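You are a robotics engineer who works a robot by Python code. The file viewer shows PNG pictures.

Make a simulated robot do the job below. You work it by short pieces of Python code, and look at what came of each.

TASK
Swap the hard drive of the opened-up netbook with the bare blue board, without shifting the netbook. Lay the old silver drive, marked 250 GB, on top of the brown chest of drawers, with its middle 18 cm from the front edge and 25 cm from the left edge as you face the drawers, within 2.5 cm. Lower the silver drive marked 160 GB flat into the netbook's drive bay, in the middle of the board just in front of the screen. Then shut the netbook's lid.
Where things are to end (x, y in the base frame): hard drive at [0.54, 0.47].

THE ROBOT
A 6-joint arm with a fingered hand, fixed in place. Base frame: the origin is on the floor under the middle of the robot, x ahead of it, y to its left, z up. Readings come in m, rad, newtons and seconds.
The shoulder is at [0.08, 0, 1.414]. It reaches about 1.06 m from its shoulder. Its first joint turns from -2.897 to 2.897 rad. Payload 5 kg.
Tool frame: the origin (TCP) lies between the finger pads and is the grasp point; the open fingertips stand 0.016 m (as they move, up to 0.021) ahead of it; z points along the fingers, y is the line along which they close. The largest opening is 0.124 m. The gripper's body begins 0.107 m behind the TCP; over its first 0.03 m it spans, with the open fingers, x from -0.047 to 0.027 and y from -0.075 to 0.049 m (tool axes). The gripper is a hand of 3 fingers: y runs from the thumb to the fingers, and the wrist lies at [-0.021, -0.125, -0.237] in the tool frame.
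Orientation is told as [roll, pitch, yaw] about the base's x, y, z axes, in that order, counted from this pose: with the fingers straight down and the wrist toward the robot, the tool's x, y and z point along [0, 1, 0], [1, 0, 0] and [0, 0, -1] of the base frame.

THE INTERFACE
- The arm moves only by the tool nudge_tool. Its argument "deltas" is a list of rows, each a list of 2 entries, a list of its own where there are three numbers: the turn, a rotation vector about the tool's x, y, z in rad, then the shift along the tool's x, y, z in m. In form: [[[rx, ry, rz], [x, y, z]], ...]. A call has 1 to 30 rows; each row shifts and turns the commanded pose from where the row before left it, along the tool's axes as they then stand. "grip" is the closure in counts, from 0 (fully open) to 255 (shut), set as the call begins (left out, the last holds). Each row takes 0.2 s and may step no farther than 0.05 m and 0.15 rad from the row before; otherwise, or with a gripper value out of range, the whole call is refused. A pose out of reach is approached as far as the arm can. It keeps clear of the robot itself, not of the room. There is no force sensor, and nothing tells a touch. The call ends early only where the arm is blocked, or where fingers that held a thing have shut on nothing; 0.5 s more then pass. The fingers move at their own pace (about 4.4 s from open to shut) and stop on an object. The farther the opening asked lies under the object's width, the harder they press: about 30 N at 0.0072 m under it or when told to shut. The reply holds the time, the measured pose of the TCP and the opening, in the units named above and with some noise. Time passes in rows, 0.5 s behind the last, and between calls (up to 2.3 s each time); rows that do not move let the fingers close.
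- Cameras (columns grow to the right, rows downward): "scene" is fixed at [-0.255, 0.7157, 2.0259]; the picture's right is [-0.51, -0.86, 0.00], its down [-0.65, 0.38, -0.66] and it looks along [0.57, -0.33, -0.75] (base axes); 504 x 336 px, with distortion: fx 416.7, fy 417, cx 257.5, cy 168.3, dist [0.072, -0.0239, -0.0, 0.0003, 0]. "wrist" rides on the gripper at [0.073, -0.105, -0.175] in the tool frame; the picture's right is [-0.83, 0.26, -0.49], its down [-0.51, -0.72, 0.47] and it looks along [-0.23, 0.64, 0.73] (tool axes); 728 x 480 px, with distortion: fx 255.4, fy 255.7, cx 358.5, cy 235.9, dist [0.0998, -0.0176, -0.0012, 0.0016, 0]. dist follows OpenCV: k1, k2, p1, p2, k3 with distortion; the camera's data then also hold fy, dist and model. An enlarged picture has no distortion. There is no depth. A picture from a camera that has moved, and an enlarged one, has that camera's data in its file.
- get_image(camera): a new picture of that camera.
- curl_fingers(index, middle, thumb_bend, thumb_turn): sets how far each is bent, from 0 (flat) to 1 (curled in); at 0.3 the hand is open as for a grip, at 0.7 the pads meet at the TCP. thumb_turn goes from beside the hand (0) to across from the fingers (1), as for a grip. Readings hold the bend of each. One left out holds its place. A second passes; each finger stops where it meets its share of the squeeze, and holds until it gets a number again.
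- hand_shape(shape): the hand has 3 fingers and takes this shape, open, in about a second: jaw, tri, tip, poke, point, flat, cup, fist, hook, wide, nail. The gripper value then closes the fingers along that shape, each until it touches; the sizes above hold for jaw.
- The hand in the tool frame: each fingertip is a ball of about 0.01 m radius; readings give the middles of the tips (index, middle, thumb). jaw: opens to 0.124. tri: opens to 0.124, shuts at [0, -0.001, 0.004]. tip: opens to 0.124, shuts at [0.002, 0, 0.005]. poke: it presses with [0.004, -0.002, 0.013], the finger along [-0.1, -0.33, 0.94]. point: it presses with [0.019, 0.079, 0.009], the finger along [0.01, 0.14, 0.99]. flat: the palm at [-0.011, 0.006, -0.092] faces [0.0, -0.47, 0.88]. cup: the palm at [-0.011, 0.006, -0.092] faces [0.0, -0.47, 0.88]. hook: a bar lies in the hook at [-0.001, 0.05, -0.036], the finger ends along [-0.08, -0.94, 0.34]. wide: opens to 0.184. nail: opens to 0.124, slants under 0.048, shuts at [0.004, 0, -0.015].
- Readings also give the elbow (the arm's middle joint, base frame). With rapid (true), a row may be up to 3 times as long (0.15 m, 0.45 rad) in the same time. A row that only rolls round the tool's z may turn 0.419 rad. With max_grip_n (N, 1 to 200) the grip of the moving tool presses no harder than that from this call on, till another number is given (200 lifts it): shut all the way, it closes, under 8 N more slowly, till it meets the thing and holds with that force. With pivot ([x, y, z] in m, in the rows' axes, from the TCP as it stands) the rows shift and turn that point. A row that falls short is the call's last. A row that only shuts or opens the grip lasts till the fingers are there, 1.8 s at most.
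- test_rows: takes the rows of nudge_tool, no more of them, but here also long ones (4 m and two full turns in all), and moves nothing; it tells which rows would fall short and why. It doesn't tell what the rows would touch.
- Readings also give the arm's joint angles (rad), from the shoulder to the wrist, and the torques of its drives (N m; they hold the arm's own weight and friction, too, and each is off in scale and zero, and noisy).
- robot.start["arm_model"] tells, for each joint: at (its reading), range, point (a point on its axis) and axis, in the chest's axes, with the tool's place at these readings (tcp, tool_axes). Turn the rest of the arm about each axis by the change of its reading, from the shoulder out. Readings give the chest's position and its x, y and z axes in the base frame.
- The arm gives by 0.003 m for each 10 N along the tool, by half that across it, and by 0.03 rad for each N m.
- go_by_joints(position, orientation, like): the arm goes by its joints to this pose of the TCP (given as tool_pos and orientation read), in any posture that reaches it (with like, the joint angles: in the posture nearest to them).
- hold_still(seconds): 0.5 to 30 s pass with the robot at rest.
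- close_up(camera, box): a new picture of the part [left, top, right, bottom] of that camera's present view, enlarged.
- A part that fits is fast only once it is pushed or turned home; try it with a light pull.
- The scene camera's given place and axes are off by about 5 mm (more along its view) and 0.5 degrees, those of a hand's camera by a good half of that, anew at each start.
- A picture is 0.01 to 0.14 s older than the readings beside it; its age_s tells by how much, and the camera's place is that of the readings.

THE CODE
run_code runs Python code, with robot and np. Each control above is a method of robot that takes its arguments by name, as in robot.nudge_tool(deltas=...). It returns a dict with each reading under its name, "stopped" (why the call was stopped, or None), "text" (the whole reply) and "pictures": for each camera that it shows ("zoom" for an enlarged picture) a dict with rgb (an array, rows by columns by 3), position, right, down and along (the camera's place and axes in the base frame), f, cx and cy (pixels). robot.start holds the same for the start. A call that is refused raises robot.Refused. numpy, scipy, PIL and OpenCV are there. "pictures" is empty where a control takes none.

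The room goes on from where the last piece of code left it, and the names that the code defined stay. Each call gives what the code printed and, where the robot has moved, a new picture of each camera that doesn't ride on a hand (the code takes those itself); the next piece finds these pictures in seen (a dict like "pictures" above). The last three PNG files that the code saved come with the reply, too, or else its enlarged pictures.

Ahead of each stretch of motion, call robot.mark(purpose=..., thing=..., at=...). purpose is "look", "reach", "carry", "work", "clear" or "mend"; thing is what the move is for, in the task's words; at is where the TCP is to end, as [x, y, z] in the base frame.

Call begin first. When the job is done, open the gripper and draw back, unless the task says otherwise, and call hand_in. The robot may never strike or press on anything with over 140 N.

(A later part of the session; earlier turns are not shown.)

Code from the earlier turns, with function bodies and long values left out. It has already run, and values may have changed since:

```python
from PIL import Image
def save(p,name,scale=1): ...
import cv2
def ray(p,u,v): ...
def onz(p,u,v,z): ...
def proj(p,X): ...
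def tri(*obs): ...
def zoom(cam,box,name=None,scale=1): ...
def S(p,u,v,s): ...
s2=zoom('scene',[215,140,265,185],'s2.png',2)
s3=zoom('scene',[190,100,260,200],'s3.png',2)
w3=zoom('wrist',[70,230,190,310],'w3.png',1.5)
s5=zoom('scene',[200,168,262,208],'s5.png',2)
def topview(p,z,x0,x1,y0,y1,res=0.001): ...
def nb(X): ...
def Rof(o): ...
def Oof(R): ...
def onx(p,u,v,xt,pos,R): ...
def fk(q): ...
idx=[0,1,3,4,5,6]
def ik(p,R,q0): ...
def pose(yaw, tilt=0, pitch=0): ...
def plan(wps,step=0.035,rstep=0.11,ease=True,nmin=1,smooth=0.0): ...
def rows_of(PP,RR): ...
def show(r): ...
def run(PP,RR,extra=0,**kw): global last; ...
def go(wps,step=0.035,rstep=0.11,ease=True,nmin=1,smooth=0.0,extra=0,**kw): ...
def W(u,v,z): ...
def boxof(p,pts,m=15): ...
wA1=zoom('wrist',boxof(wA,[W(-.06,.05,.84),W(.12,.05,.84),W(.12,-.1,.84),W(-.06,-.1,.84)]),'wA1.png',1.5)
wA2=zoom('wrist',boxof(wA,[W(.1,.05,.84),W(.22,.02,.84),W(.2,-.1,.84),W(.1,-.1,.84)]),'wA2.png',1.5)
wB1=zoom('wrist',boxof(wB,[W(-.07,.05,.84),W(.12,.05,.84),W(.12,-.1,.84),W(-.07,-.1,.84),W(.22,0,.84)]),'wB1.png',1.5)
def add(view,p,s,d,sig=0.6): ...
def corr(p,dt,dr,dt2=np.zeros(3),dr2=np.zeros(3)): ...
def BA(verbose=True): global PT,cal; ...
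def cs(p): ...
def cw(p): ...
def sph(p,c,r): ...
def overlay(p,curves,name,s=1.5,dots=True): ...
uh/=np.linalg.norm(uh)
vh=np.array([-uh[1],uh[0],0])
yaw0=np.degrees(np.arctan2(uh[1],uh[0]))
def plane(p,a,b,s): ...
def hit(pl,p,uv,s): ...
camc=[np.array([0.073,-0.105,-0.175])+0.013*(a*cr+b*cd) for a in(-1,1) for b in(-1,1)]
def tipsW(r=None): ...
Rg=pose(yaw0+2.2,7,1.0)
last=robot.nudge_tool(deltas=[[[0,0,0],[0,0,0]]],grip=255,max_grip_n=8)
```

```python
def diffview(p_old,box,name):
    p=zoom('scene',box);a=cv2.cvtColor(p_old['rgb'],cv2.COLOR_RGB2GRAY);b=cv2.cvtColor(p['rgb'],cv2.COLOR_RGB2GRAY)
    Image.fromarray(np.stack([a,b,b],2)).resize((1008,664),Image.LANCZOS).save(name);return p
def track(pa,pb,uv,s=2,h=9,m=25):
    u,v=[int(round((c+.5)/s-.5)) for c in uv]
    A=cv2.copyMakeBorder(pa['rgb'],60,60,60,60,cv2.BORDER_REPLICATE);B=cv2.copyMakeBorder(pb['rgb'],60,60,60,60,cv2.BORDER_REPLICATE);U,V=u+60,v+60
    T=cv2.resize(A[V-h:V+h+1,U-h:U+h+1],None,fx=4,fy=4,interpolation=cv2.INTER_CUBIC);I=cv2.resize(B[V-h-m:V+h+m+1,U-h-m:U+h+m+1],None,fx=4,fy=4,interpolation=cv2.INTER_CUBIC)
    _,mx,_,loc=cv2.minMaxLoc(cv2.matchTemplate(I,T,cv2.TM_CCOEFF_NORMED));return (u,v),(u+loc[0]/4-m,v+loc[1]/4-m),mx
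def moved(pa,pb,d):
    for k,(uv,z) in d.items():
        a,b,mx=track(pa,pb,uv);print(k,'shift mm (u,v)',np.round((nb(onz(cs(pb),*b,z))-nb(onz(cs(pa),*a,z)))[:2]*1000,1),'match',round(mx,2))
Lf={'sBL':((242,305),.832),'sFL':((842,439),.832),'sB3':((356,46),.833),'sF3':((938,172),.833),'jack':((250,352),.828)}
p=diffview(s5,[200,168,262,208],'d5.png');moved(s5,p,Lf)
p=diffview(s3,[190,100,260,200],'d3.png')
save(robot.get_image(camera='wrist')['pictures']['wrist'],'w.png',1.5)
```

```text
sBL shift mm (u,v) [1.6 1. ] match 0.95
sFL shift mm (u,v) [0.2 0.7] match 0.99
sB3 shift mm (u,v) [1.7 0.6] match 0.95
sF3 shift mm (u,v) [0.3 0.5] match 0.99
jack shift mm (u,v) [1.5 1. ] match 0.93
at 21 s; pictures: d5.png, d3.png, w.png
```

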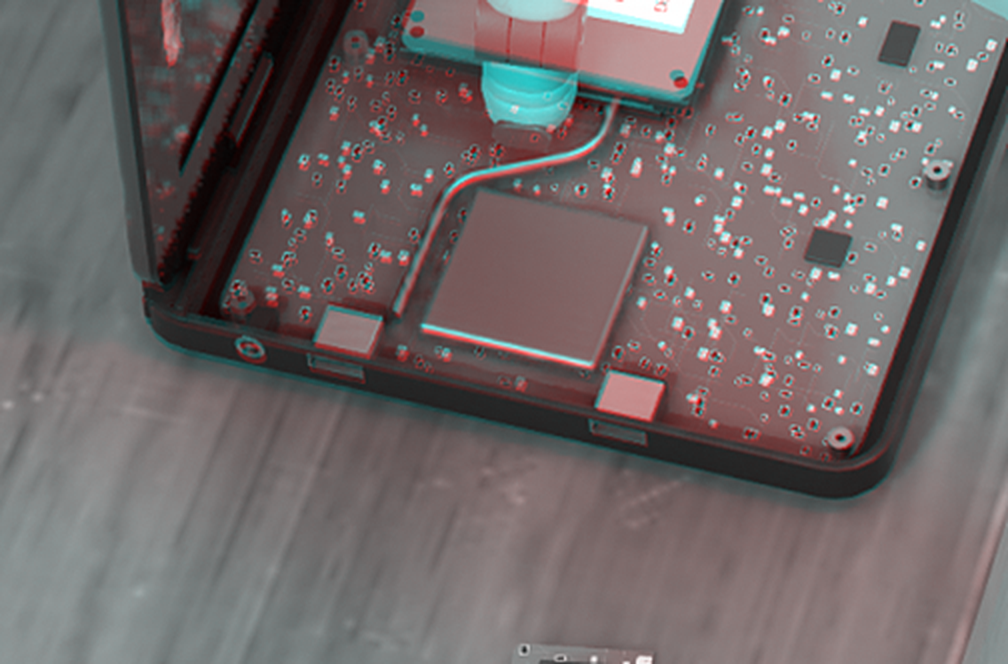

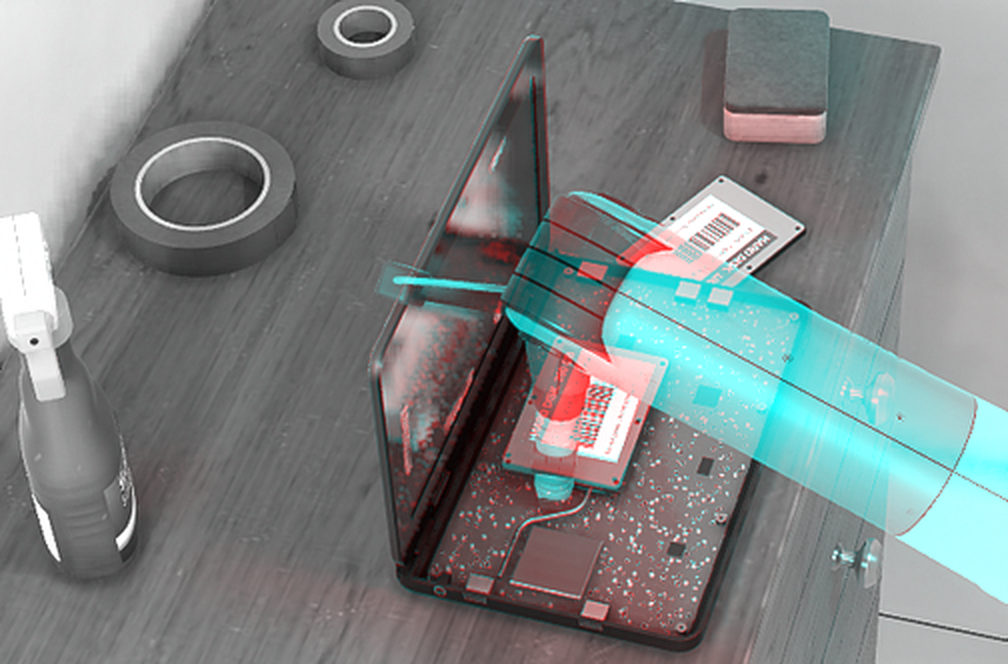

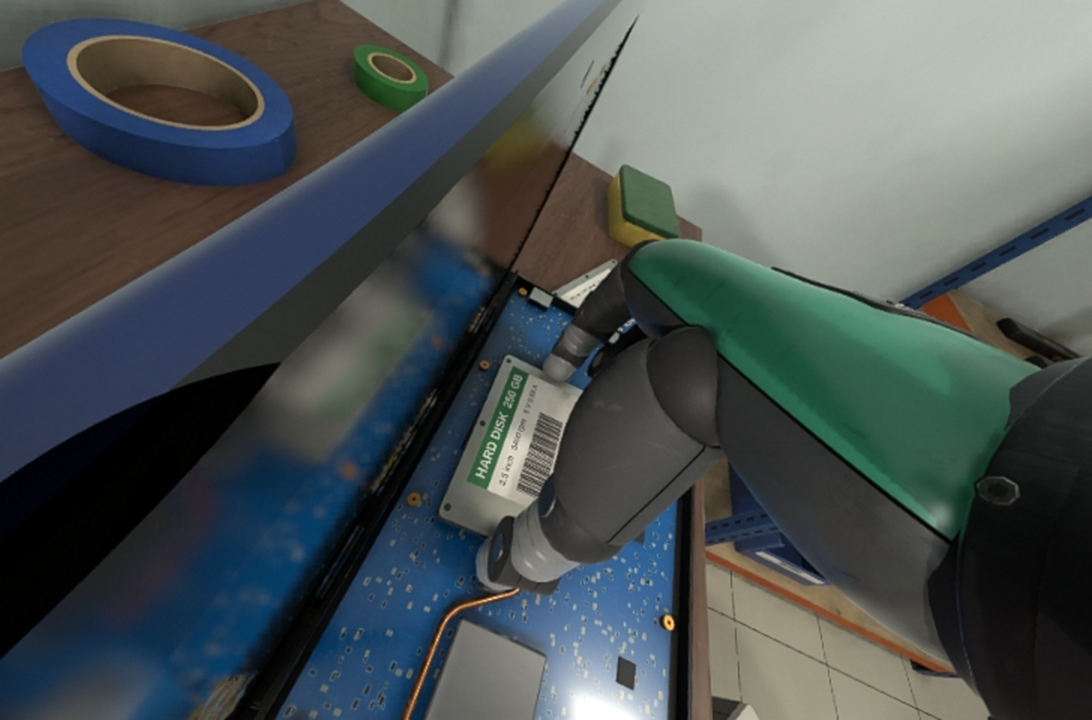

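```python
last=robot.curl_fingers(thumb_bend=0.32);show(last)
print([nb(t) for t in tipsW()])
last=robot.curl_fingers(index=0.56);show(last)
print([nb(t) for t in tipsW()])
wD1=zoom('wrist',[220,180,450,430],'wD1.png',1.5)
sD=zoom('scene',[220,150,256,180],'sD.png',2)
moved(s5,zoom('scene',[200,168,262,208]),Lf)
```

```text
t 21.7 pos [0.698, 0.2462, 0.8473] err [ 0.0016 -0.0005  0.0023] roterr [0.0082 0.0008 0.0016] open 0.1033 stopped None
  tips [[0.0002, 0.0515, 0.005], [-0.0134, -0.0048, -0.0638], [-0.0025, -0.0659, 0.0045]] bend [0.42, 0.97, 0.34, 0.99] 
  q [-0.548, 0.426, 0.0, 1.325, -0.607, -1.477, 1.344] tau [0.41, 13.22, -1.42, 10.6, -1.29, -0.02, -0.31]
[array([0.0559, 0.0025, 0.8428]), array([-0.0002, -0.0215,  0.9089]), array([-0.0613, -0.0044,  0.8419])]
t 22.6 pos [0.698, 0.2462, 0.8473] err [ 0.0016 -0.0005  0.0023] roterr [ 0.0043 -0.0002  0.0002] open 0.1017 stopped None
  tips [[0.0032, 0.0503, 0.006], [-0.0134, -0.0048, -0.0638], [-0.0016, -0.0668, 0.0036]] bend [0.43, 0.97, 0.34, 0.99] 
  q [-0.55, 0.426, 0.0, 1.325, -0.611, -1.477, 1.346] tau [-0.31, 12.97, -2.03, 10.96, -0.97, -0.11, -0.25]
[array([0.0546, 0.0056, 0.8424]), array([-0.0004, -0.0214,  0.9089]), array([-0.0622, -0.0038,  0.8427])]
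sBL shift mm (u,v) [1.6 0.7] match 0.96
sFL shift mm (u,v) [0.3 0.4] match 0.98
sB3 shift mm (u,v) [1.8 0.5] match 0.95
sF3 shift mm (u,v) [0.4 0.1] match 0.99
jack shift mm (u,v) [1.5 0.8] match 0.93
at 23 s; pictures: scene, wD1.png, sD.png
```

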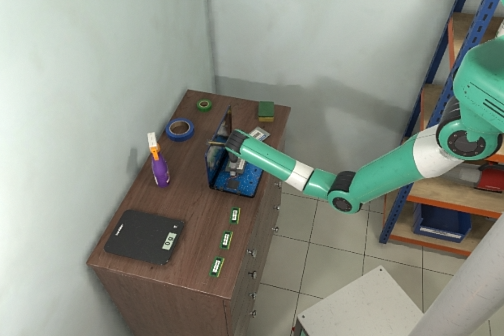

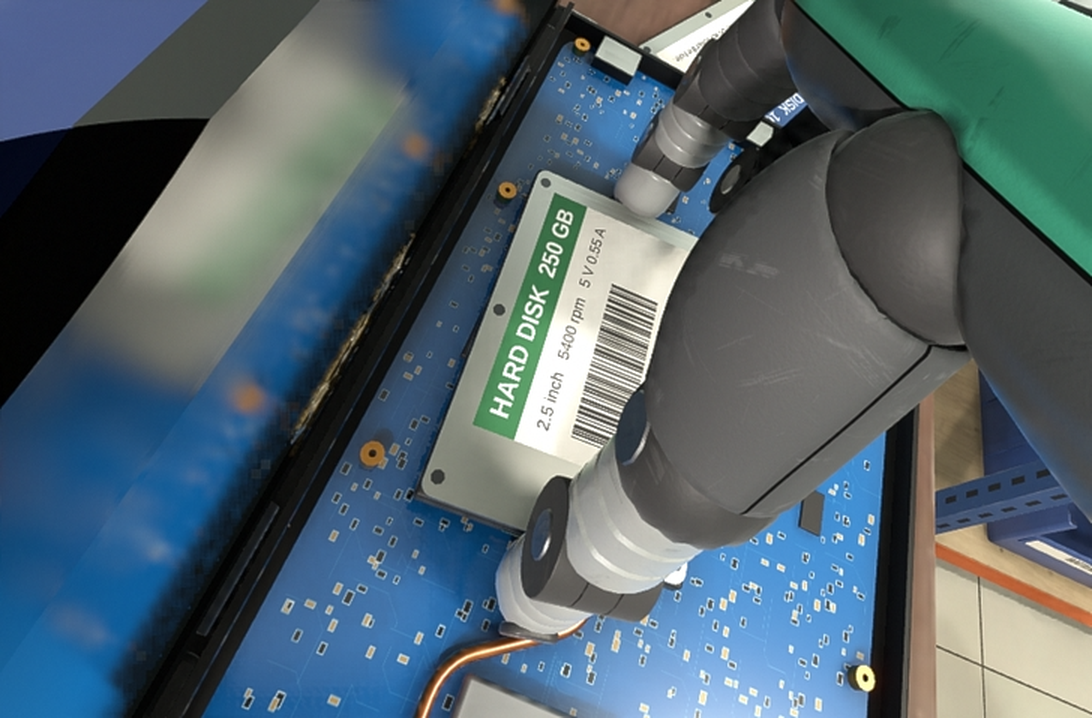

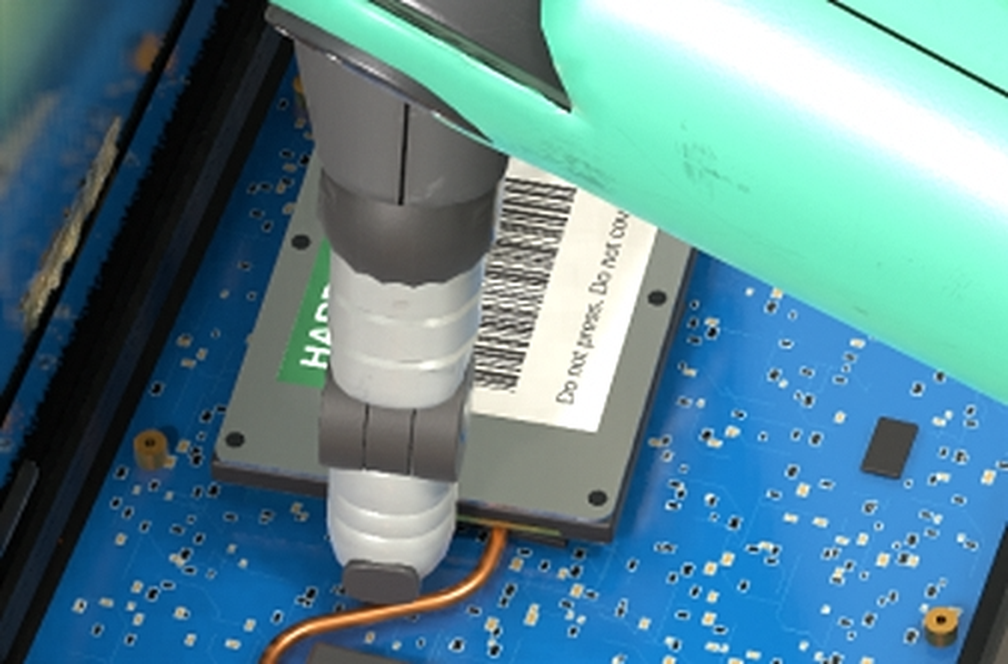

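```python
robot.mark(purpose='carry',thing='old silver drive marked 250 GB',at=[0.546,0.465,0.836])
wG0=wD1
go([(W(0.003,-0.001,0.860),Rg)],step=0.005,ease=False)
print([nb(t) for t in tipsW()])
wD1=zoom('wrist',[220,180,450,430],'wD1.png',1.5)
sD=zoom('scene',[220,150,256,180],'sD.png',2)
```

```text
t 23.9 pos [0.6959, 0.247, 0.8602] err [-0.0005  0.0003  0.0002] roterr [ 0.0006 -0.0042 -0.0023] open 0.1003 stopped None
  tips [[0.0019, 0.0456, 0.006], [-0.0134, -0.0048, -0.0638], [-0.0016, -0.0693, 0.0026]] bend [0.45, 0.97, 0.32, 0.98] 
  q [-0.552, 0.426, 0.0, 1.356, -0.616, -1.503, 1.326] tau [0.91, 16.28, -1.72, 13.28, -1.79, 0.47, -0.09]
[array([0.048 , 0.0032, 0.8552]), array([-0.0026, -0.0222,  0.9219]), array([-0.0667, -0.0051,  0.8563])]
at 24 s; pictures: scene, wD1.png, sD.png
```

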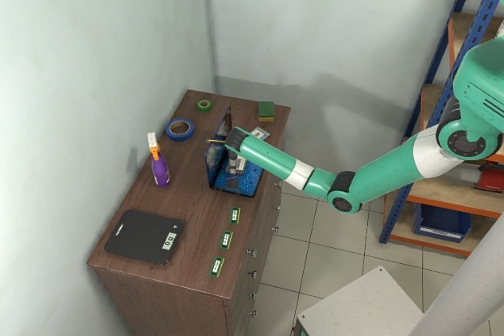

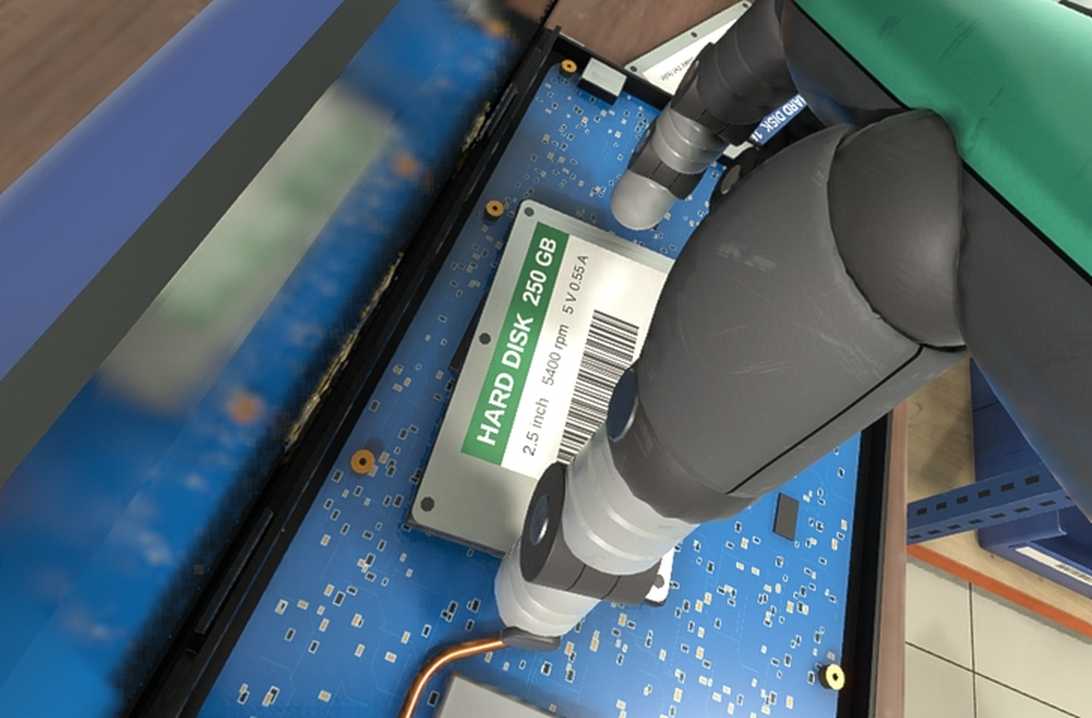

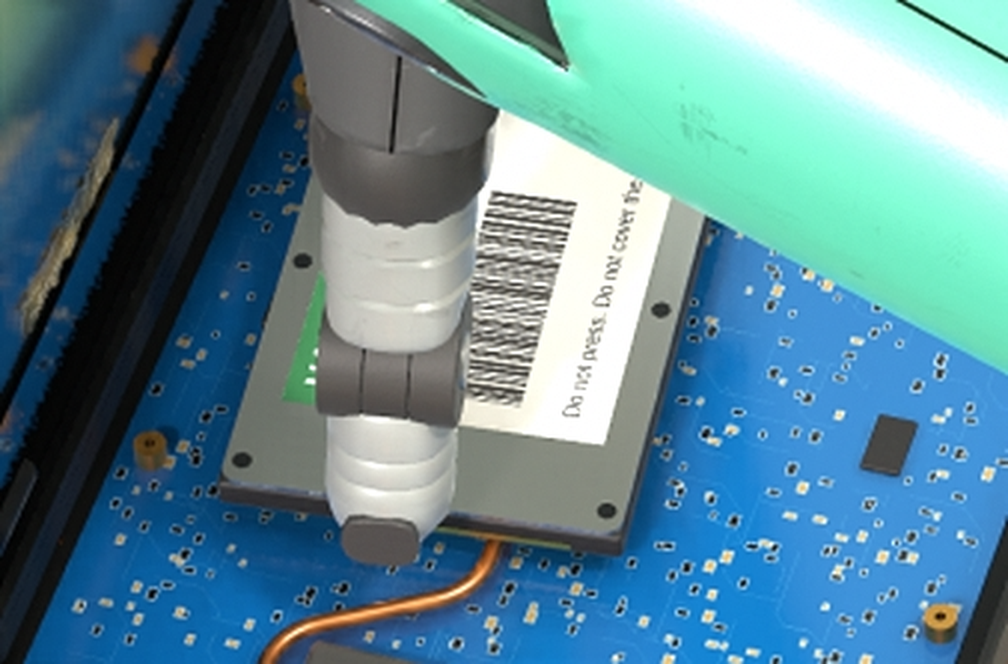

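```python
robot.mark(purpose='mend',thing='old silver drive marked 250 GB',at=[0.696,0.247,0.847])
MOD={'BL':(-.045,.0315),'BM':(0,.0315),'BR':(.045,.0315),'FL':(-.045,-.0315),'FM':(0,-.0315),'FR':(.045,-.0315)}
def fit2(d):
    A=np.array([MOD[k] for k in d]);B=np.array([nb(v)[:2] for v in d.values()]);a=A-A.mean(0);b=B-B.mean(0)
    th=np.arctan2((a[:,0]*b[:,1]-a[:,1]*b[:,0]).sum(),(a*b).sum());Rr=np.array([[np.cos(th),-np.sin(th)],[np.sin(th),np.cos(th)]])
    c=B.mean(0)-Rr@A.mean(0);return c,np.degrees(th),abs(A@Rr.T+c-B).max()
zt=lambda k:0.8408+MOD[k][0]*0.022
print(fit2({k:onz(*S(cs(sD),*uv,2),zt(k)) for k,uv in {'BL':(242,459),'FL':(607,510),'BM':(303,261),'FM':(661,310)}.items()}))
print(fit2({k:onz(*S(cw(wD1),*uv,1.5),zt(k)) for k,uv in {'BR':(528,212),'BM':(485,338),'BL':(427,504),'FL':(657,580)}.items()}))
last=robot.curl_fingers(index=0.39);show(last)
print([nb(t) for t in tipsW()])
wD1=zoom('wrist',[220,180,450,430],'wD1.png',1.5)
```

```text
(array([-0.0058, -0.0011]), np.float64(6.314917833501277), np.float64(0.00020649118367588315))
(array([-0.0056, -0.0006]), np.float64(6.346376161146591), np.float64(0.00021853609347632919))
t 25.0 pos [0.696, 0.247, 0.8602] err [-0.0004  0.0003  0.0002] roterr [ 0.0006 -0.0042 -0.0023] open 0.1124 stopped None
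  tips [[0.009, 0.0581, 0.0045], [-0.0134, -0.0048, -0.0638], [-0.0016, -0.0693, 0.0026]] bend [0.39, 0.97, 0.33, 0.98] 
  q [-0.552, 0.426, 0.0, 1.356, -0.616, -1.503, 1.325] tau [0.97, 15.34, -1.03, 14.09, -1.76, 0.56, -0.09]
[array([0.0602, 0.0106, 0.8578]), array([-0.0026, -0.0221,  0.9219]), array([-0.0667, -0.005 ,  0.8563])]
at 25 s; pictures: scene, wD1.png
```

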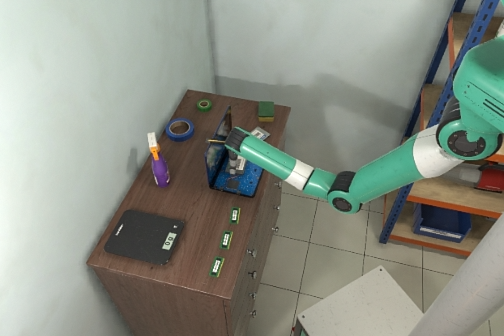

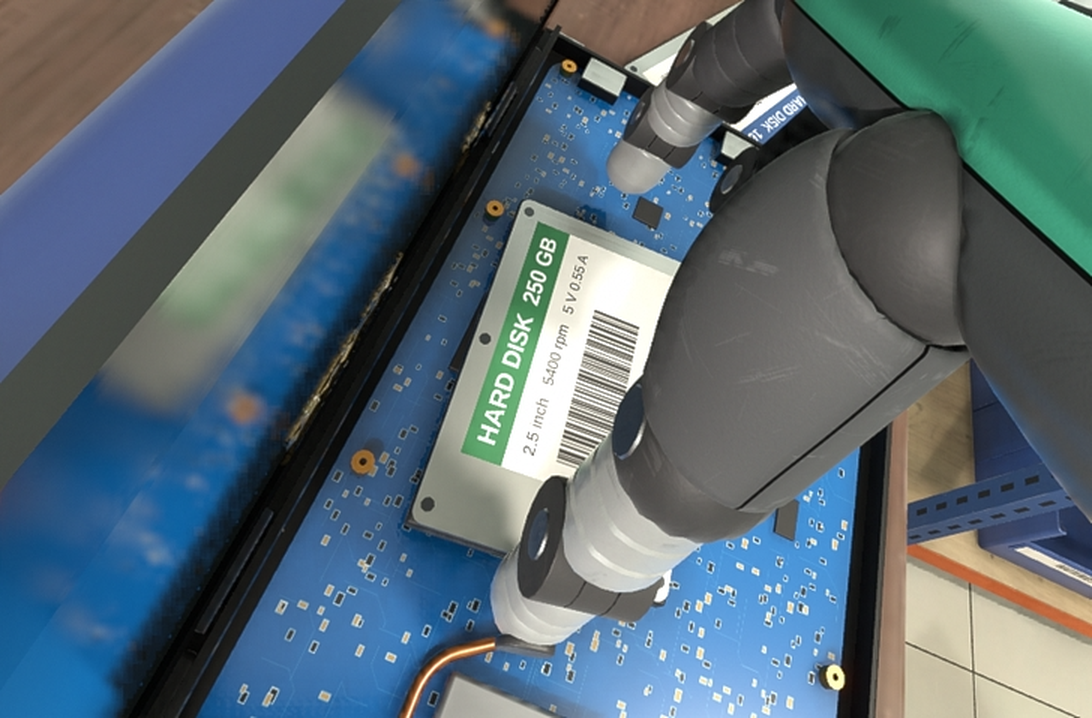

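```python
Rg=pose(yaw0+1.0,7,1.6)
print([nb(W(0.0025,-0.005,0.8467)+Rg@c) for c in camc])
go([(W(0.0022,-0.005,0.855),Rg),(W(0.0025,-0.005,0.8467),Rg)],step=0.005,ease=False,max_grip_n=16)
print([nb(t) for t in tipsW()])
last=robot.curl_fingers(index=0.6);show(last)
print([nb(t) for t in tipsW()])
wD1=zoom('wrist',[220,180,450,430],'wD1.png',1.5)
sD=zoom('scene',[220,150,256,180],'sD.png',2)
```

```text
[array([-0.1025,  0.062 ,  1.0283]), array([-0.1207,  0.05  ,  1.0141]), array([-0.0957,  0.0391,  1.0385]), array([-0.1139,  0.0272,  1.0243])]
t 26.1 pos [0.6948, 0.2431, 0.8478] err [ 0.0017 -0.0012  0.0011] roterr [ 0.0056 -0.0002  0.0011] open 0.1129 stopped None
  tips [[0.0087, 0.0583, 0.0051], [-0.0134, -0.0048, -0.0638], [-0.0021, -0.0699, 0.0027]] bend [0.39, 0.97, 0.33, 0.98] 
  q [-0.557, 0.419, 0.0, 1.333, -0.628, -1.491, 1.367] tau [1.53, 14.76, -1.76, 12.82, -1.57, 0.28, -0.15]
[array([0.0628, 0.0054, 0.8451]), array([-0.0014, -0.0258,  0.9094]), array([-0.0653, -0.0073,  0.8433])]
t 27.4 pos [0.6943, 0.2439, 0.8461] err [ 0.0012 -0.0004 -0.0006] roterr [ 0.0056 -0.0022  0.0011] open 0.1007 stopped None
  tips [[0.0083, 0.0407, 0.005], [-0.0134, -0.0048, -0.0638], [-0.003, -0.0751, 0.0016]] bend [0.49, 0.97, 0.33, 0.99] 
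  q [-0.557, 0.419, 0.0, 1.332, -0.628, -1.489, 1.368] tau [0.52, 15.69, -1.88, 13.62, -1.49, 0.22, -0.14]
[array([0.0442, 0.005 , 0.843 ]), array([-0.0023, -0.0255,  0.9077]), array([-0.0714, -0.0083,  0.8425])]
at 27 s; pictures: scene, wD1.png, sD.png
```

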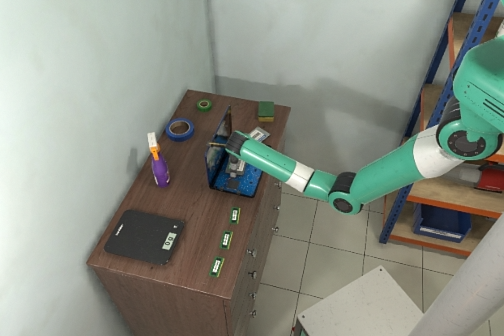

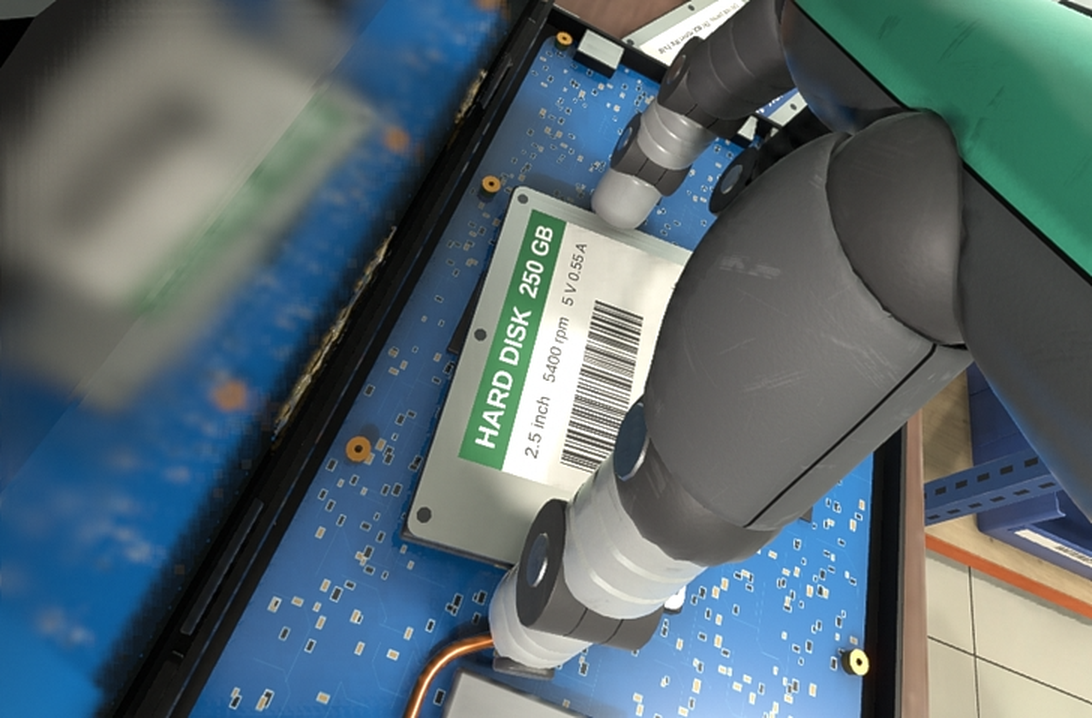

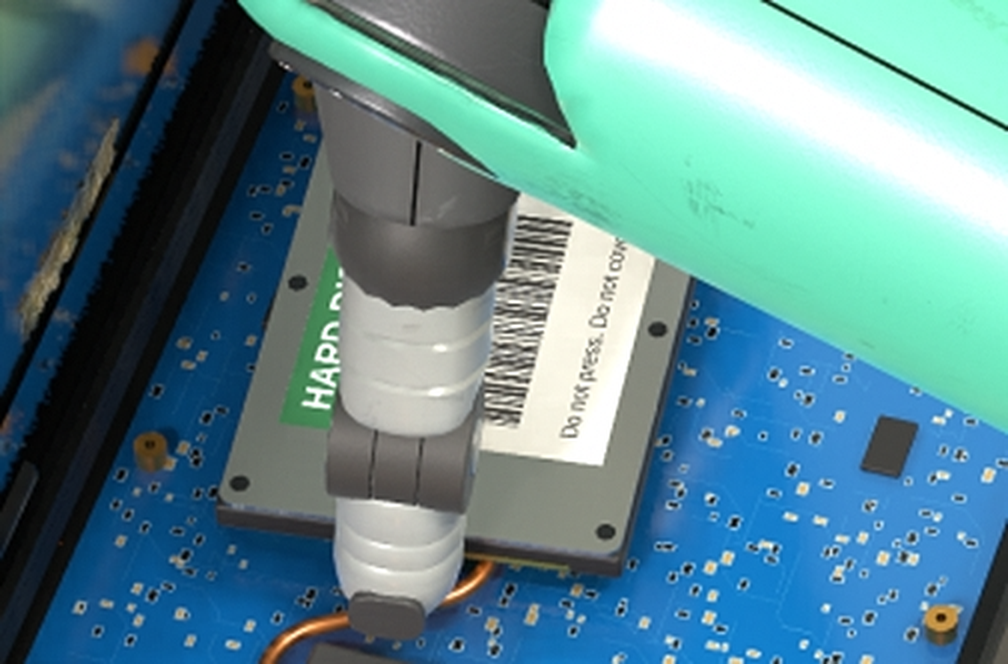

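```python
robot.mark(purpose='carry',thing='old silver drive marked 250 GB',at=[0.552,0.46,0.836])
wG0=wD1
go([(W(0.0025,-0.005,0.857),Rg)],step=0.0035,ease=False)
print([nb(t) for t in tipsW()])
wD1=zoom('wrist',[220,180,450,430],'wD1.png',1.5)
sD=zoom('scene',[220,150,256,180],'sD.png',2)
```

```text
t 28.5 pos [0.6938, 0.2435, 0.8567] err [ 0.0007 -0.0008 -0.0003] roterr [ 0.0046 -0.0022  0.001 ] open 0.0809 stopped None
  tips [[0.0081, 0.0306, 0.0032], [-0.0134, -0.0048, -0.0638], [-0.0028, -0.0648, 0.0035]] bend [0.58, 0.97, 0.33, 1.0] 
  q [-0.557, 0.419, 0.0, 1.358, -0.628, -1.511, 1.353] tau [-0.01, 15.14, -1.63, 12.9, -1.88, 0.56, -0.05]
[array([0.0341, 0.0038, 0.8552]), array([-0.0024, -0.0261,  0.9183]), array([-0.0611, -0.0083,  0.8514])]
at 28 s; pictures: scene, wD1.png, sD.png
```

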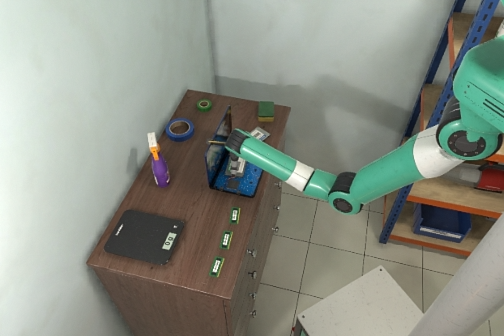

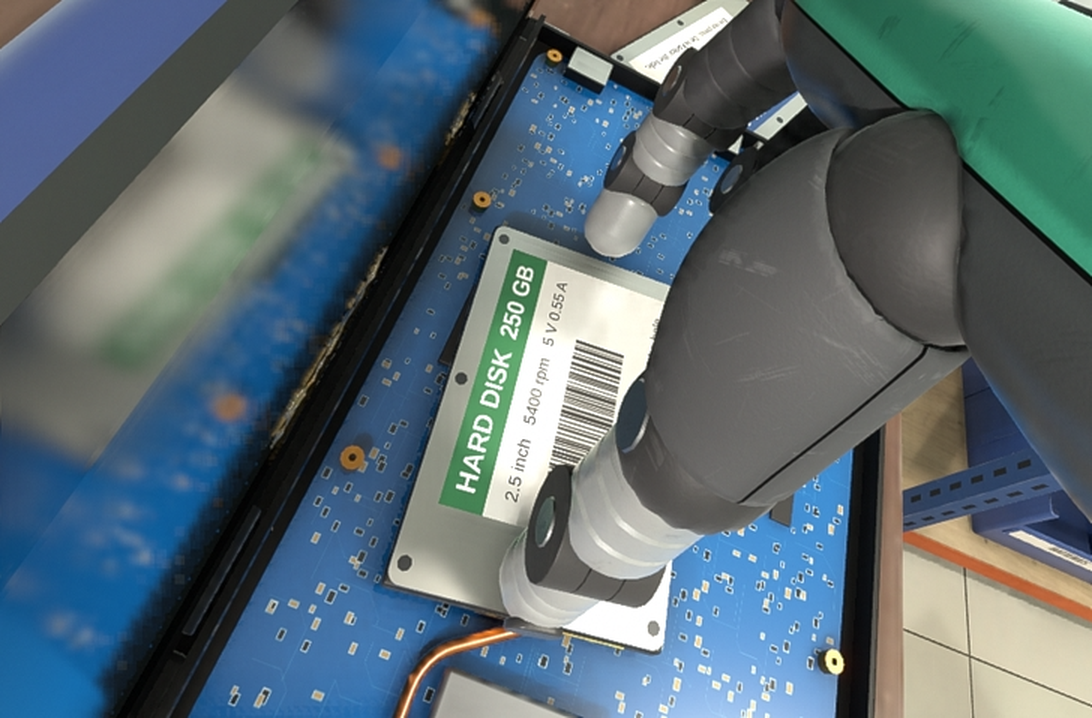

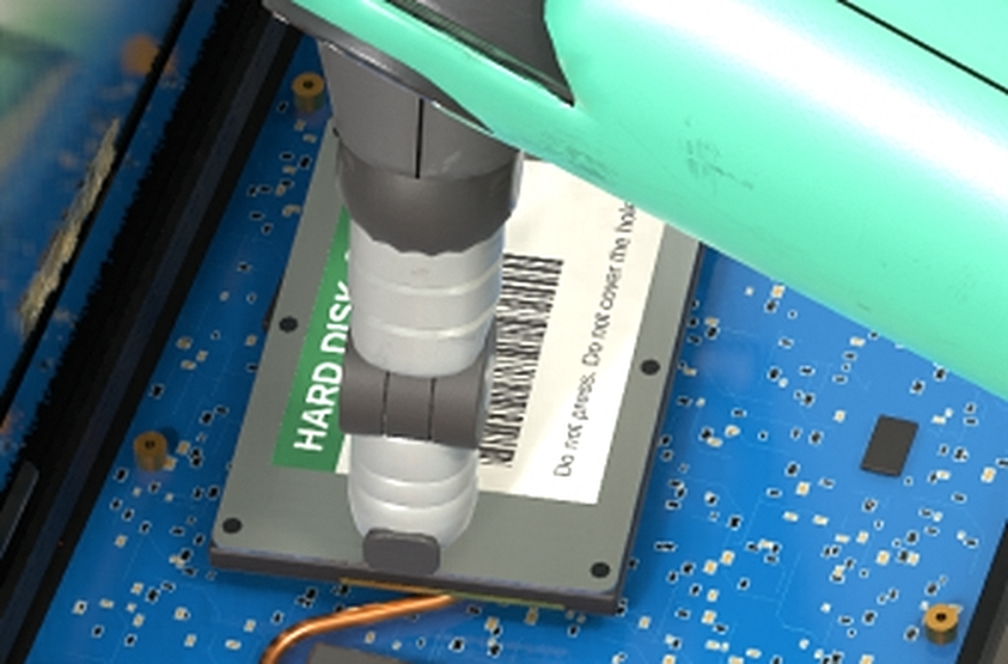

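```python
rH=robot.hold_still(seconds=0.5);last=rH;show(last)
h1=zoom('wrist',[305,335,385,410]);h2=zoom('wrist',[345,225,405,275]);h3=zoom('scene',[228,158,246,178])
tH=tipsW()
overlay(cw(h1),[sph(cw(h1),tH[2],0.011)],'h1.png')
overlay(cw(h2),[sph(cw(h2),tH[0],0.0095)],'h2.png')
overlay(cs(h3),[sph(cs(h3),tH[2],0.011)],'h3.png',2)
```

```text
t 29.0 pos [0.6939, 0.2436, 0.8565] err [ 0.0008 -0.0007 -0.0005] roterr [ 0.0028 -0.0022 -0.0003] open 0.084 stopped None
  tips [[0.0085, 0.0297, 0.0035], [-0.0134, -0.0048, -0.0638], [-0.0038, -0.0693, 0.0032]] bend [0.58, 0.97, 0.33, 0.99] 
  q [-0.559, 0.419, 0.0, 1.356, -0.63, -1.51, 1.354] tau [0.51, 15.77, -1.47, 13.85, -1.85, 0.54, -0.05]
at 29 s; pictures: scene, h1.png, h2.png, h3.png
```

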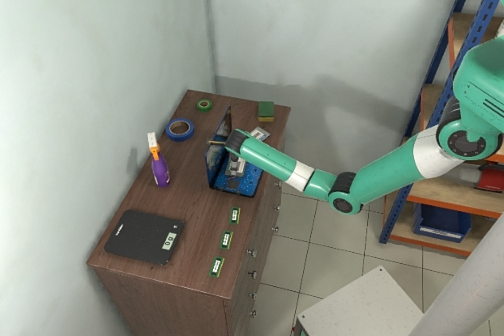

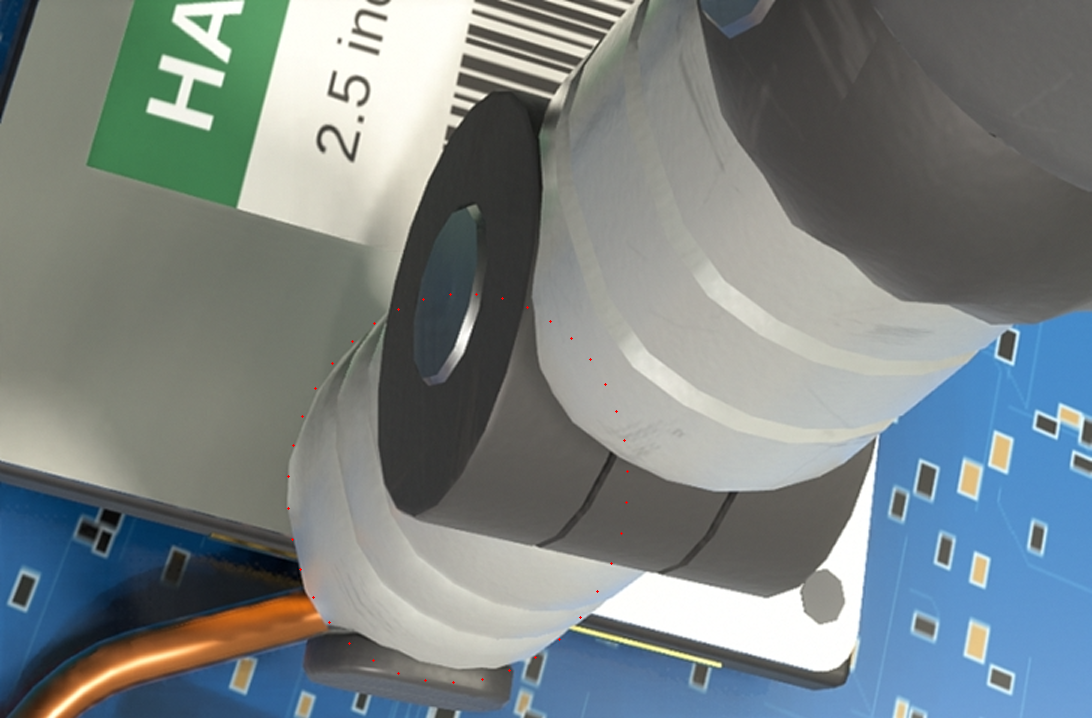

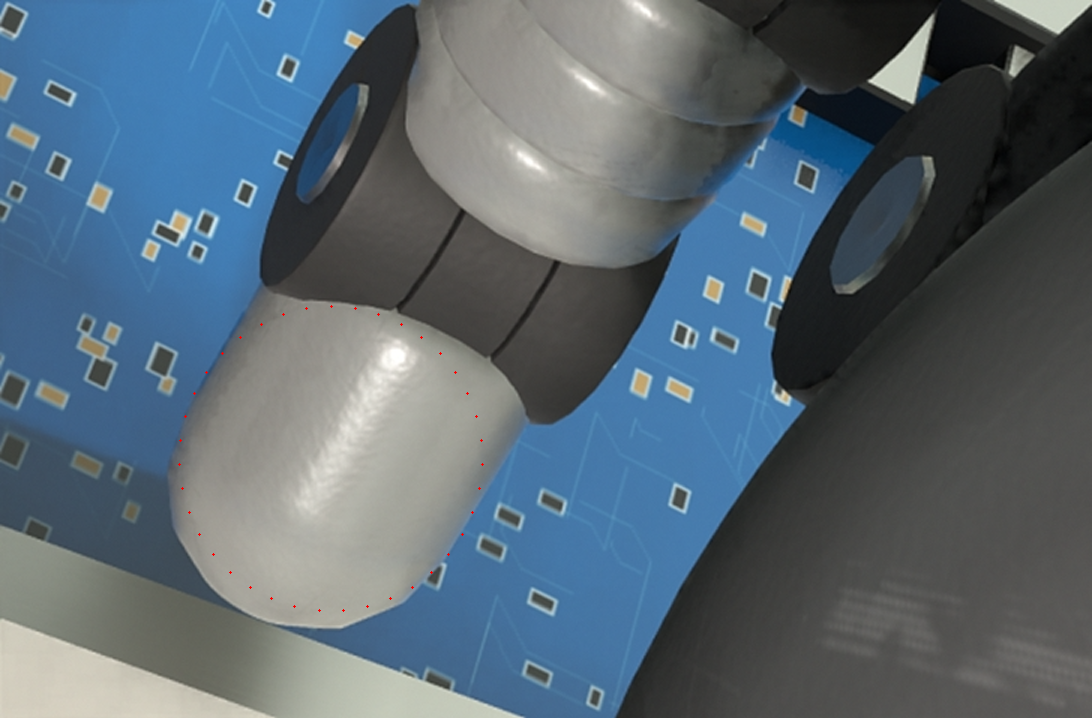

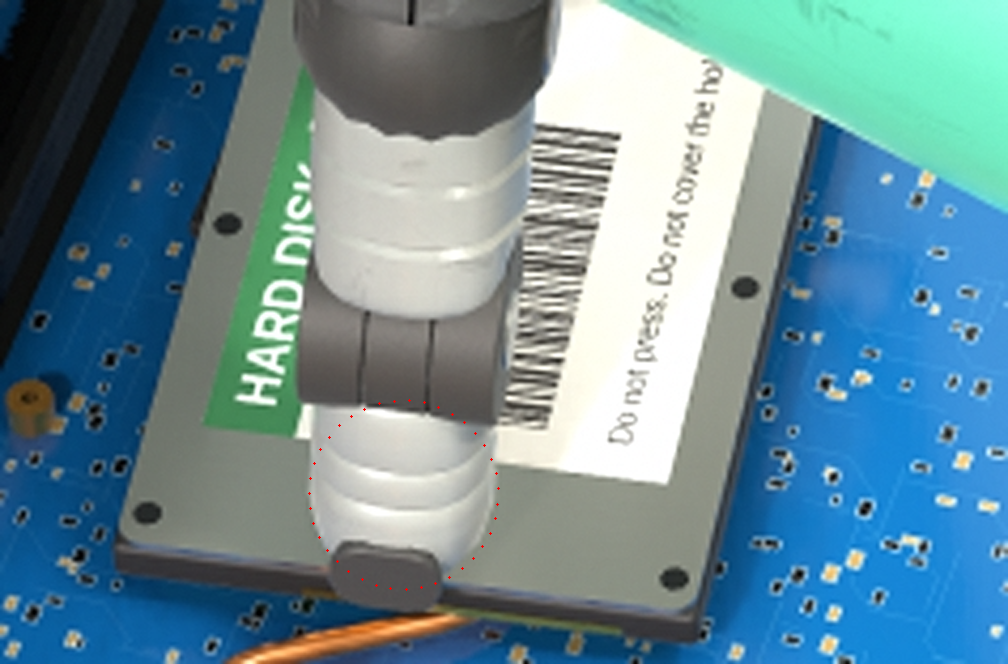

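```python
pH=np.array(rH['tool_pos']);RH=Rof(rH['orientation'])
def tool(X): return RH.T@(X-pH)
for k,(a,b) in {'nail bottom':((405,699),(384,607)),'nail top outer':((403,680),(386,558)),'nail L':((305,668),(329,575)),'nail R':((510,700),(442,588))}.items():
    X,e=tri(S(cw(h1),*a,1.5),S(cs(h3),*b,2));print(k,tool(X),tool(X)-rH['fingertips'][2],np.round(e,4),onx(*S(cw(h1),*a,1.5),-0.0038,pH,RH))
print('IP cap',onx(*S(cw(h1),449,293,1.5),0.009,pH,RH),onx(*S(cs(h3),298,322,2),0.009,pH,RH),tool(tri(S(cw(h1),449,293,1.5),S(cs(h3),300,318,2))[0]))
print('index DIP cap',onx(*S(cw(h2),333,143,1.5),0.021,pH,RH))
for k,(a,b) in {'FL':((823,595),(675,579)),'green corner':((87,165),(205,424))}.items():
    X,e=tri(S(cw(h1),*a,1.5),S(cs(h3),*b,2));print(k,nb(X),np.round(e,4))
print(fit2({k:onz(*S(cs(h3),*uv,2),zt(k)-.0004) for k,uv in {'BL':(147,513),'FL':(675,579),'BM':(228,223),'FM':(745,288)}.items()}))
# board height from small parts seen in two wrist views
def sweep(pa,pb,uv_nb,zs,half=0.008):
    out=[]
    for z in zs:
        g=np.linspace(-half,half,50);U,V=np.meshgrid(g,g);X=np.array([W(uv_nb[0]+u,uv_nb[1]+v,z+u*.022) for u,v in zip(U.ravel(),V.ravel())])
        ims=[]
        for p in (pa,pb):
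            m=proj(p,X).reshape(50,50,2).astype(np.float32);ims.append(cv2.remap(p['rgb'][...,0],m[...,0],m[...,1],cv2.INTER_LINEAR).ravel().astype(float))
        out.append(np.corrcoef(*ims)[0,1])
    i=np.argmax(out);return round(zs[i],4),round(out[i],2)
zs=np.arange(0.822,0.846,0.0003)
for uv in [(-0.075,0.03),(0.08,0.025),(0.0,0.0),(0.08,-0.04),(0,-0.07)]: print(uv,sweep(cw(wA1),cw(wB1),uv,zs),sweep(cw(wA1),cs(s2),uv,zs))
```

```text
nail bottom [-0.0062 -0.0813  0.0083] [-0.0024 -0.012   0.0051] [0.0006 0.0006] [-0.0038 -0.0818  0.0015]
nail top outer [-0.0044 -0.0802  0.0024] [-0.0006 -0.0109 -0.0008] [0.0009 0.0009] [-0.0038 -0.0807  0.0027]
nail L [ 0.0013 -0.0816  0.0059] [ 0.0051 -0.0123  0.0027] [0.0002 0.0002] [-0.0038 -0.08    0.0193]
nail R [-0.012  -0.0793  0.0047] [-0.0082 -0.01    0.0015] [0.0002 0.0002] [-0.0038 -0.0818 -0.0132]
IP cap [ 0.009  -0.0645 -0.0175] [ 0.009  -0.0765 -0.0328] [ 0.0108 -0.066  -0.0206]
index DIP cap [ 0.021   0.0367 -0.0141]
FL [-0.0605 -0.0406  0.8406] [0.0001 0.0001]
green corner [-0.0544  0.0198  0.8412] [0.0002 0.0002]
(array([-0.019 , -0.0033]), np.float64(7.385137359555664), np.float64(0.00014614659886119652))
(-0.075, 0.03) (np.float64(0.8298), np.float64(0.49)) (np.float64(0.8289), np.float64(0.67))
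(0.08, 0.025) (np.float64(0.8346), np.float64(0.44)) (np.float64(0.8307), np.float64(0.4))
(0.0, 0.0) (np.float64(0.84), np.float64(0.81)) (np.float64(0.8409), np.float64(0.79))
(0.08, -0.04) (np.float64(0.8328), np.float64(0.67)) (np.float64(0.8319), np.float64(0.84))
(0, -0.07) (np.float64(0.8445), np.float64(0.0)) (np.float64(0.8304), np.float64(0.75))
at 29 s; pictures: none, as the robot has not moved
```

```python
def jac(q,pt_tool):
    J=[]
    p,R,_=fk(q);X=p+R@pt_tool
    for i in idx:
        q2=np.array(q,float);q2[i]+=1e-5;p2,R2,_=fk(q2);J.append((p2+R2@pt_tool-X)/1e-5)
    return np.array(J)
qq=[-0.55, 0.424, 0.0, 1.326, -0.611, -1.475, 1.342]
for k,pt in {'thumb':[0,-.07,.013],'index':[0,.055,.014],'cam':[.077,-.118,-.162]}.items():
    J=jac(qq,np.array(pt));print(k,'up',-J@[0,0,1],'u',-J@uh,'v',-J@vh)
# rim: inner top edge of the right wall, two views
pl=plane(cw(w3),(277,60),(331,560),1.5)
for uv in [(330,252),(540,465)]: print('rim inner?',nb(hit(pl,cw(wA2),uv,1.5)))
pl=plane(cw(w3),(289,60),(343,560),1.5)
for uv in [(345,255),(545,455)]: print('rim outer?',nb(hit(pl,cw(wA2),uv,1.5)))
print('port corner',nb(tri(S(cw(w3),190,78,1.5),S(cw(wA2),262,255,1.5))[0]),nb(tri(S(cw(w3),231,478,1.5),S(cw(wA2),471,477,1.5))[0]))
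a=zoom('scene',[200,172,226,196],'a.png',2)
b=zoom('scene',[238,180,266,204],'b.png',2)
c=zoom('wrist',[300,165,400,245],'c.png',1.5)
```

```text
thumb up [ 0.     -0.6396 -0.4328  0.0432 -0.0566 -0.0258] u [-0.618  -0.116  -0.0437  0.2462 -0.0346 -0.0124] v [ 0.1708 -0.569  -0.2144 -0.0582 -0.2234 -0.1053]
index up [ 0.     -0.6696 -0.4628  0.1626 -0.0936 -0.0139] u [-0.6232 -0.1159 -0.0436  0.2466 -0.0315 -0.0166] v [ 0.2957 -0.5685 -0.2138 -0.0804 -0.2935 -0.0068]
cam up [ 0.     -0.6814 -0.4745 -0.0179 -0.0844 -0.0645] u [-0.6713 -0.0796 -0.0073  0.0799  0.0437 -0.0763] v [ 0.1183 -0.3903 -0.0357 -0.013  -0.0512 -0.0357]
rim inner? [0.1156 0.0295 0.8418]
rim inner? [ 0.1171 -0.0512  0.8459]
rim outer? [0.1175 0.0261 0.8433]
rim outer? [ 0.1189 -0.0502  0.8484]
port corner [0.1033 0.0394 0.8379] [ 0.1046 -0.0415  0.8373]
at 29 s; pictures: a.png, b.png, c.png
```

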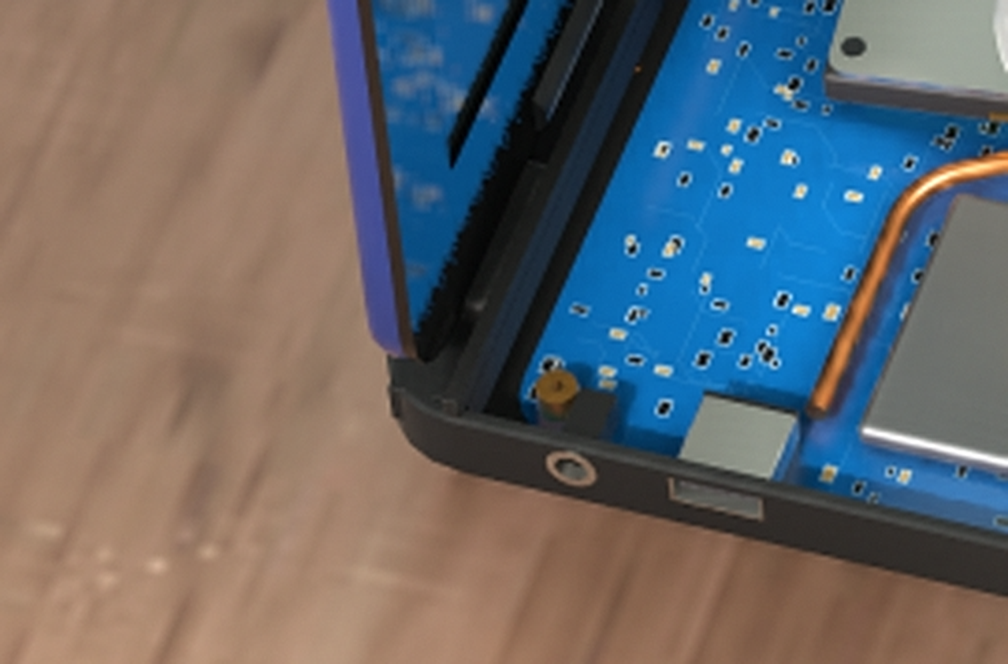

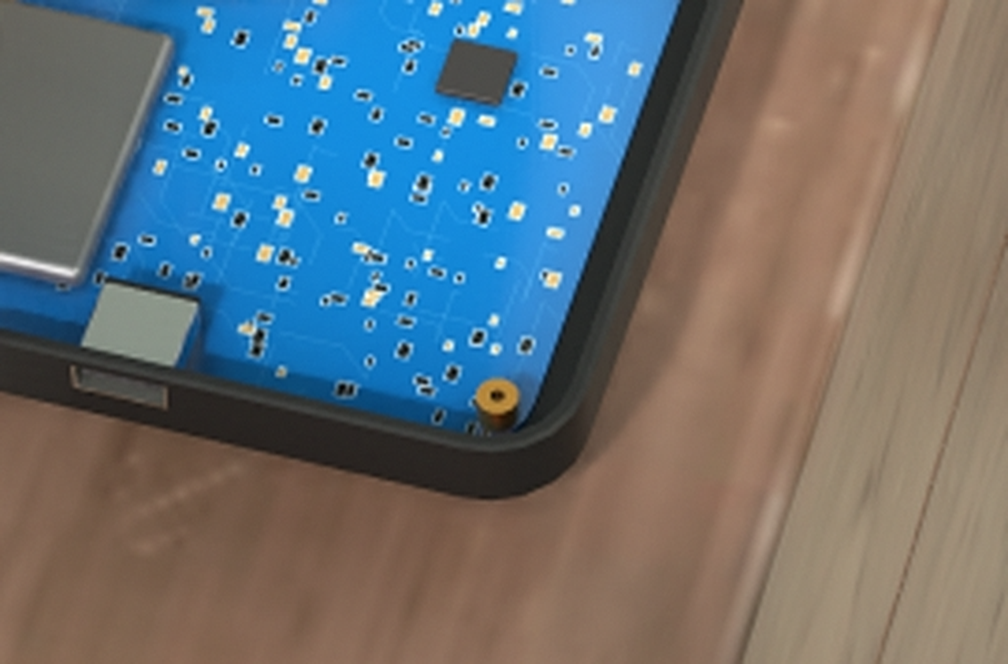

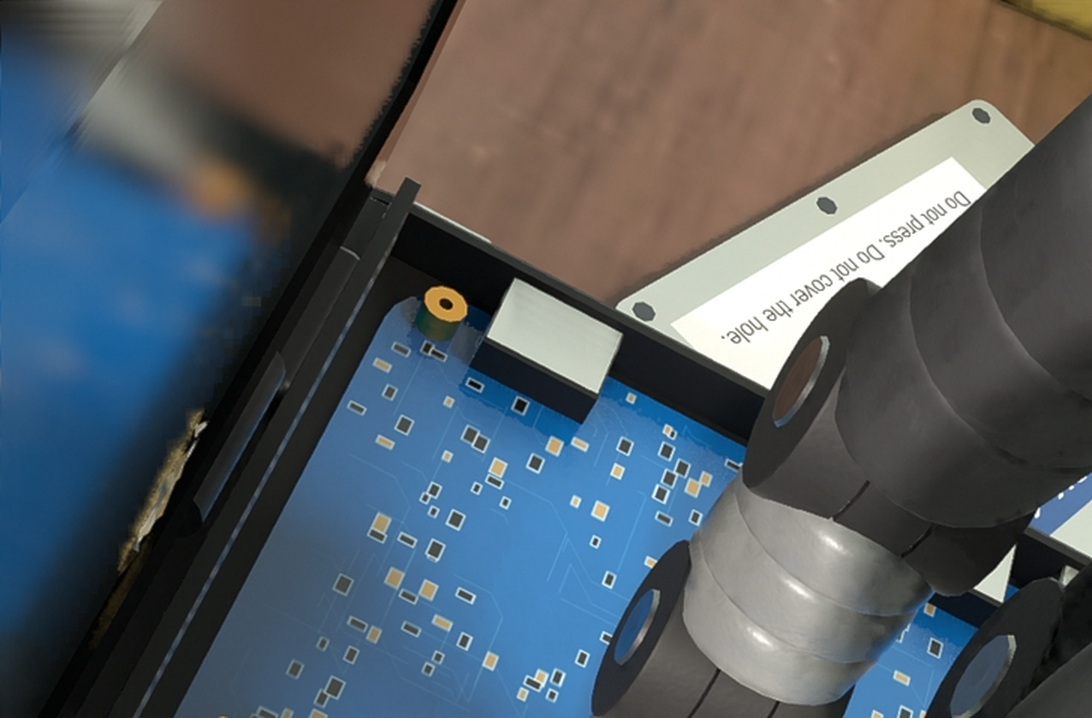

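```python
robot.mark(purpose='mend',thing='old silver drive marked 250 GB',at=W(0.0025,-0.005,0.8535).round(4).tolist())
go([(W(0.0025,-0.005,0.8535),Rg)],step=0.004,ease=False)
print([nb(t) for t in tipsW()])
```

```text
t 29.6 pos [0.6931, 0.2435, 0.8549] err [-0.     -0.0008  0.0014] roterr [ 0.0059 -0.0012 -0.0009] open 0.0841 stopped None
  tips [[0.0085, 0.0297, 0.0035], [-0.0134, -0.0048, -0.0638], [-0.0043, -0.0709, 0.003]] bend [0.58, 0.97, 0.34, 0.99] 
  q [-0.557, 0.419, 0.0, 1.351, -0.627, -1.506, 1.356] tau [1.03, 15.54, -1.79, 12.12, -1.52, 0.42, -0.09]
[array([0.0327, 0.0037, 0.8531]), array([-0.0028, -0.0267,  0.9165]), array([-0.0677, -0.0106,  0.8498])]
at 30 s; pictures: scene
```

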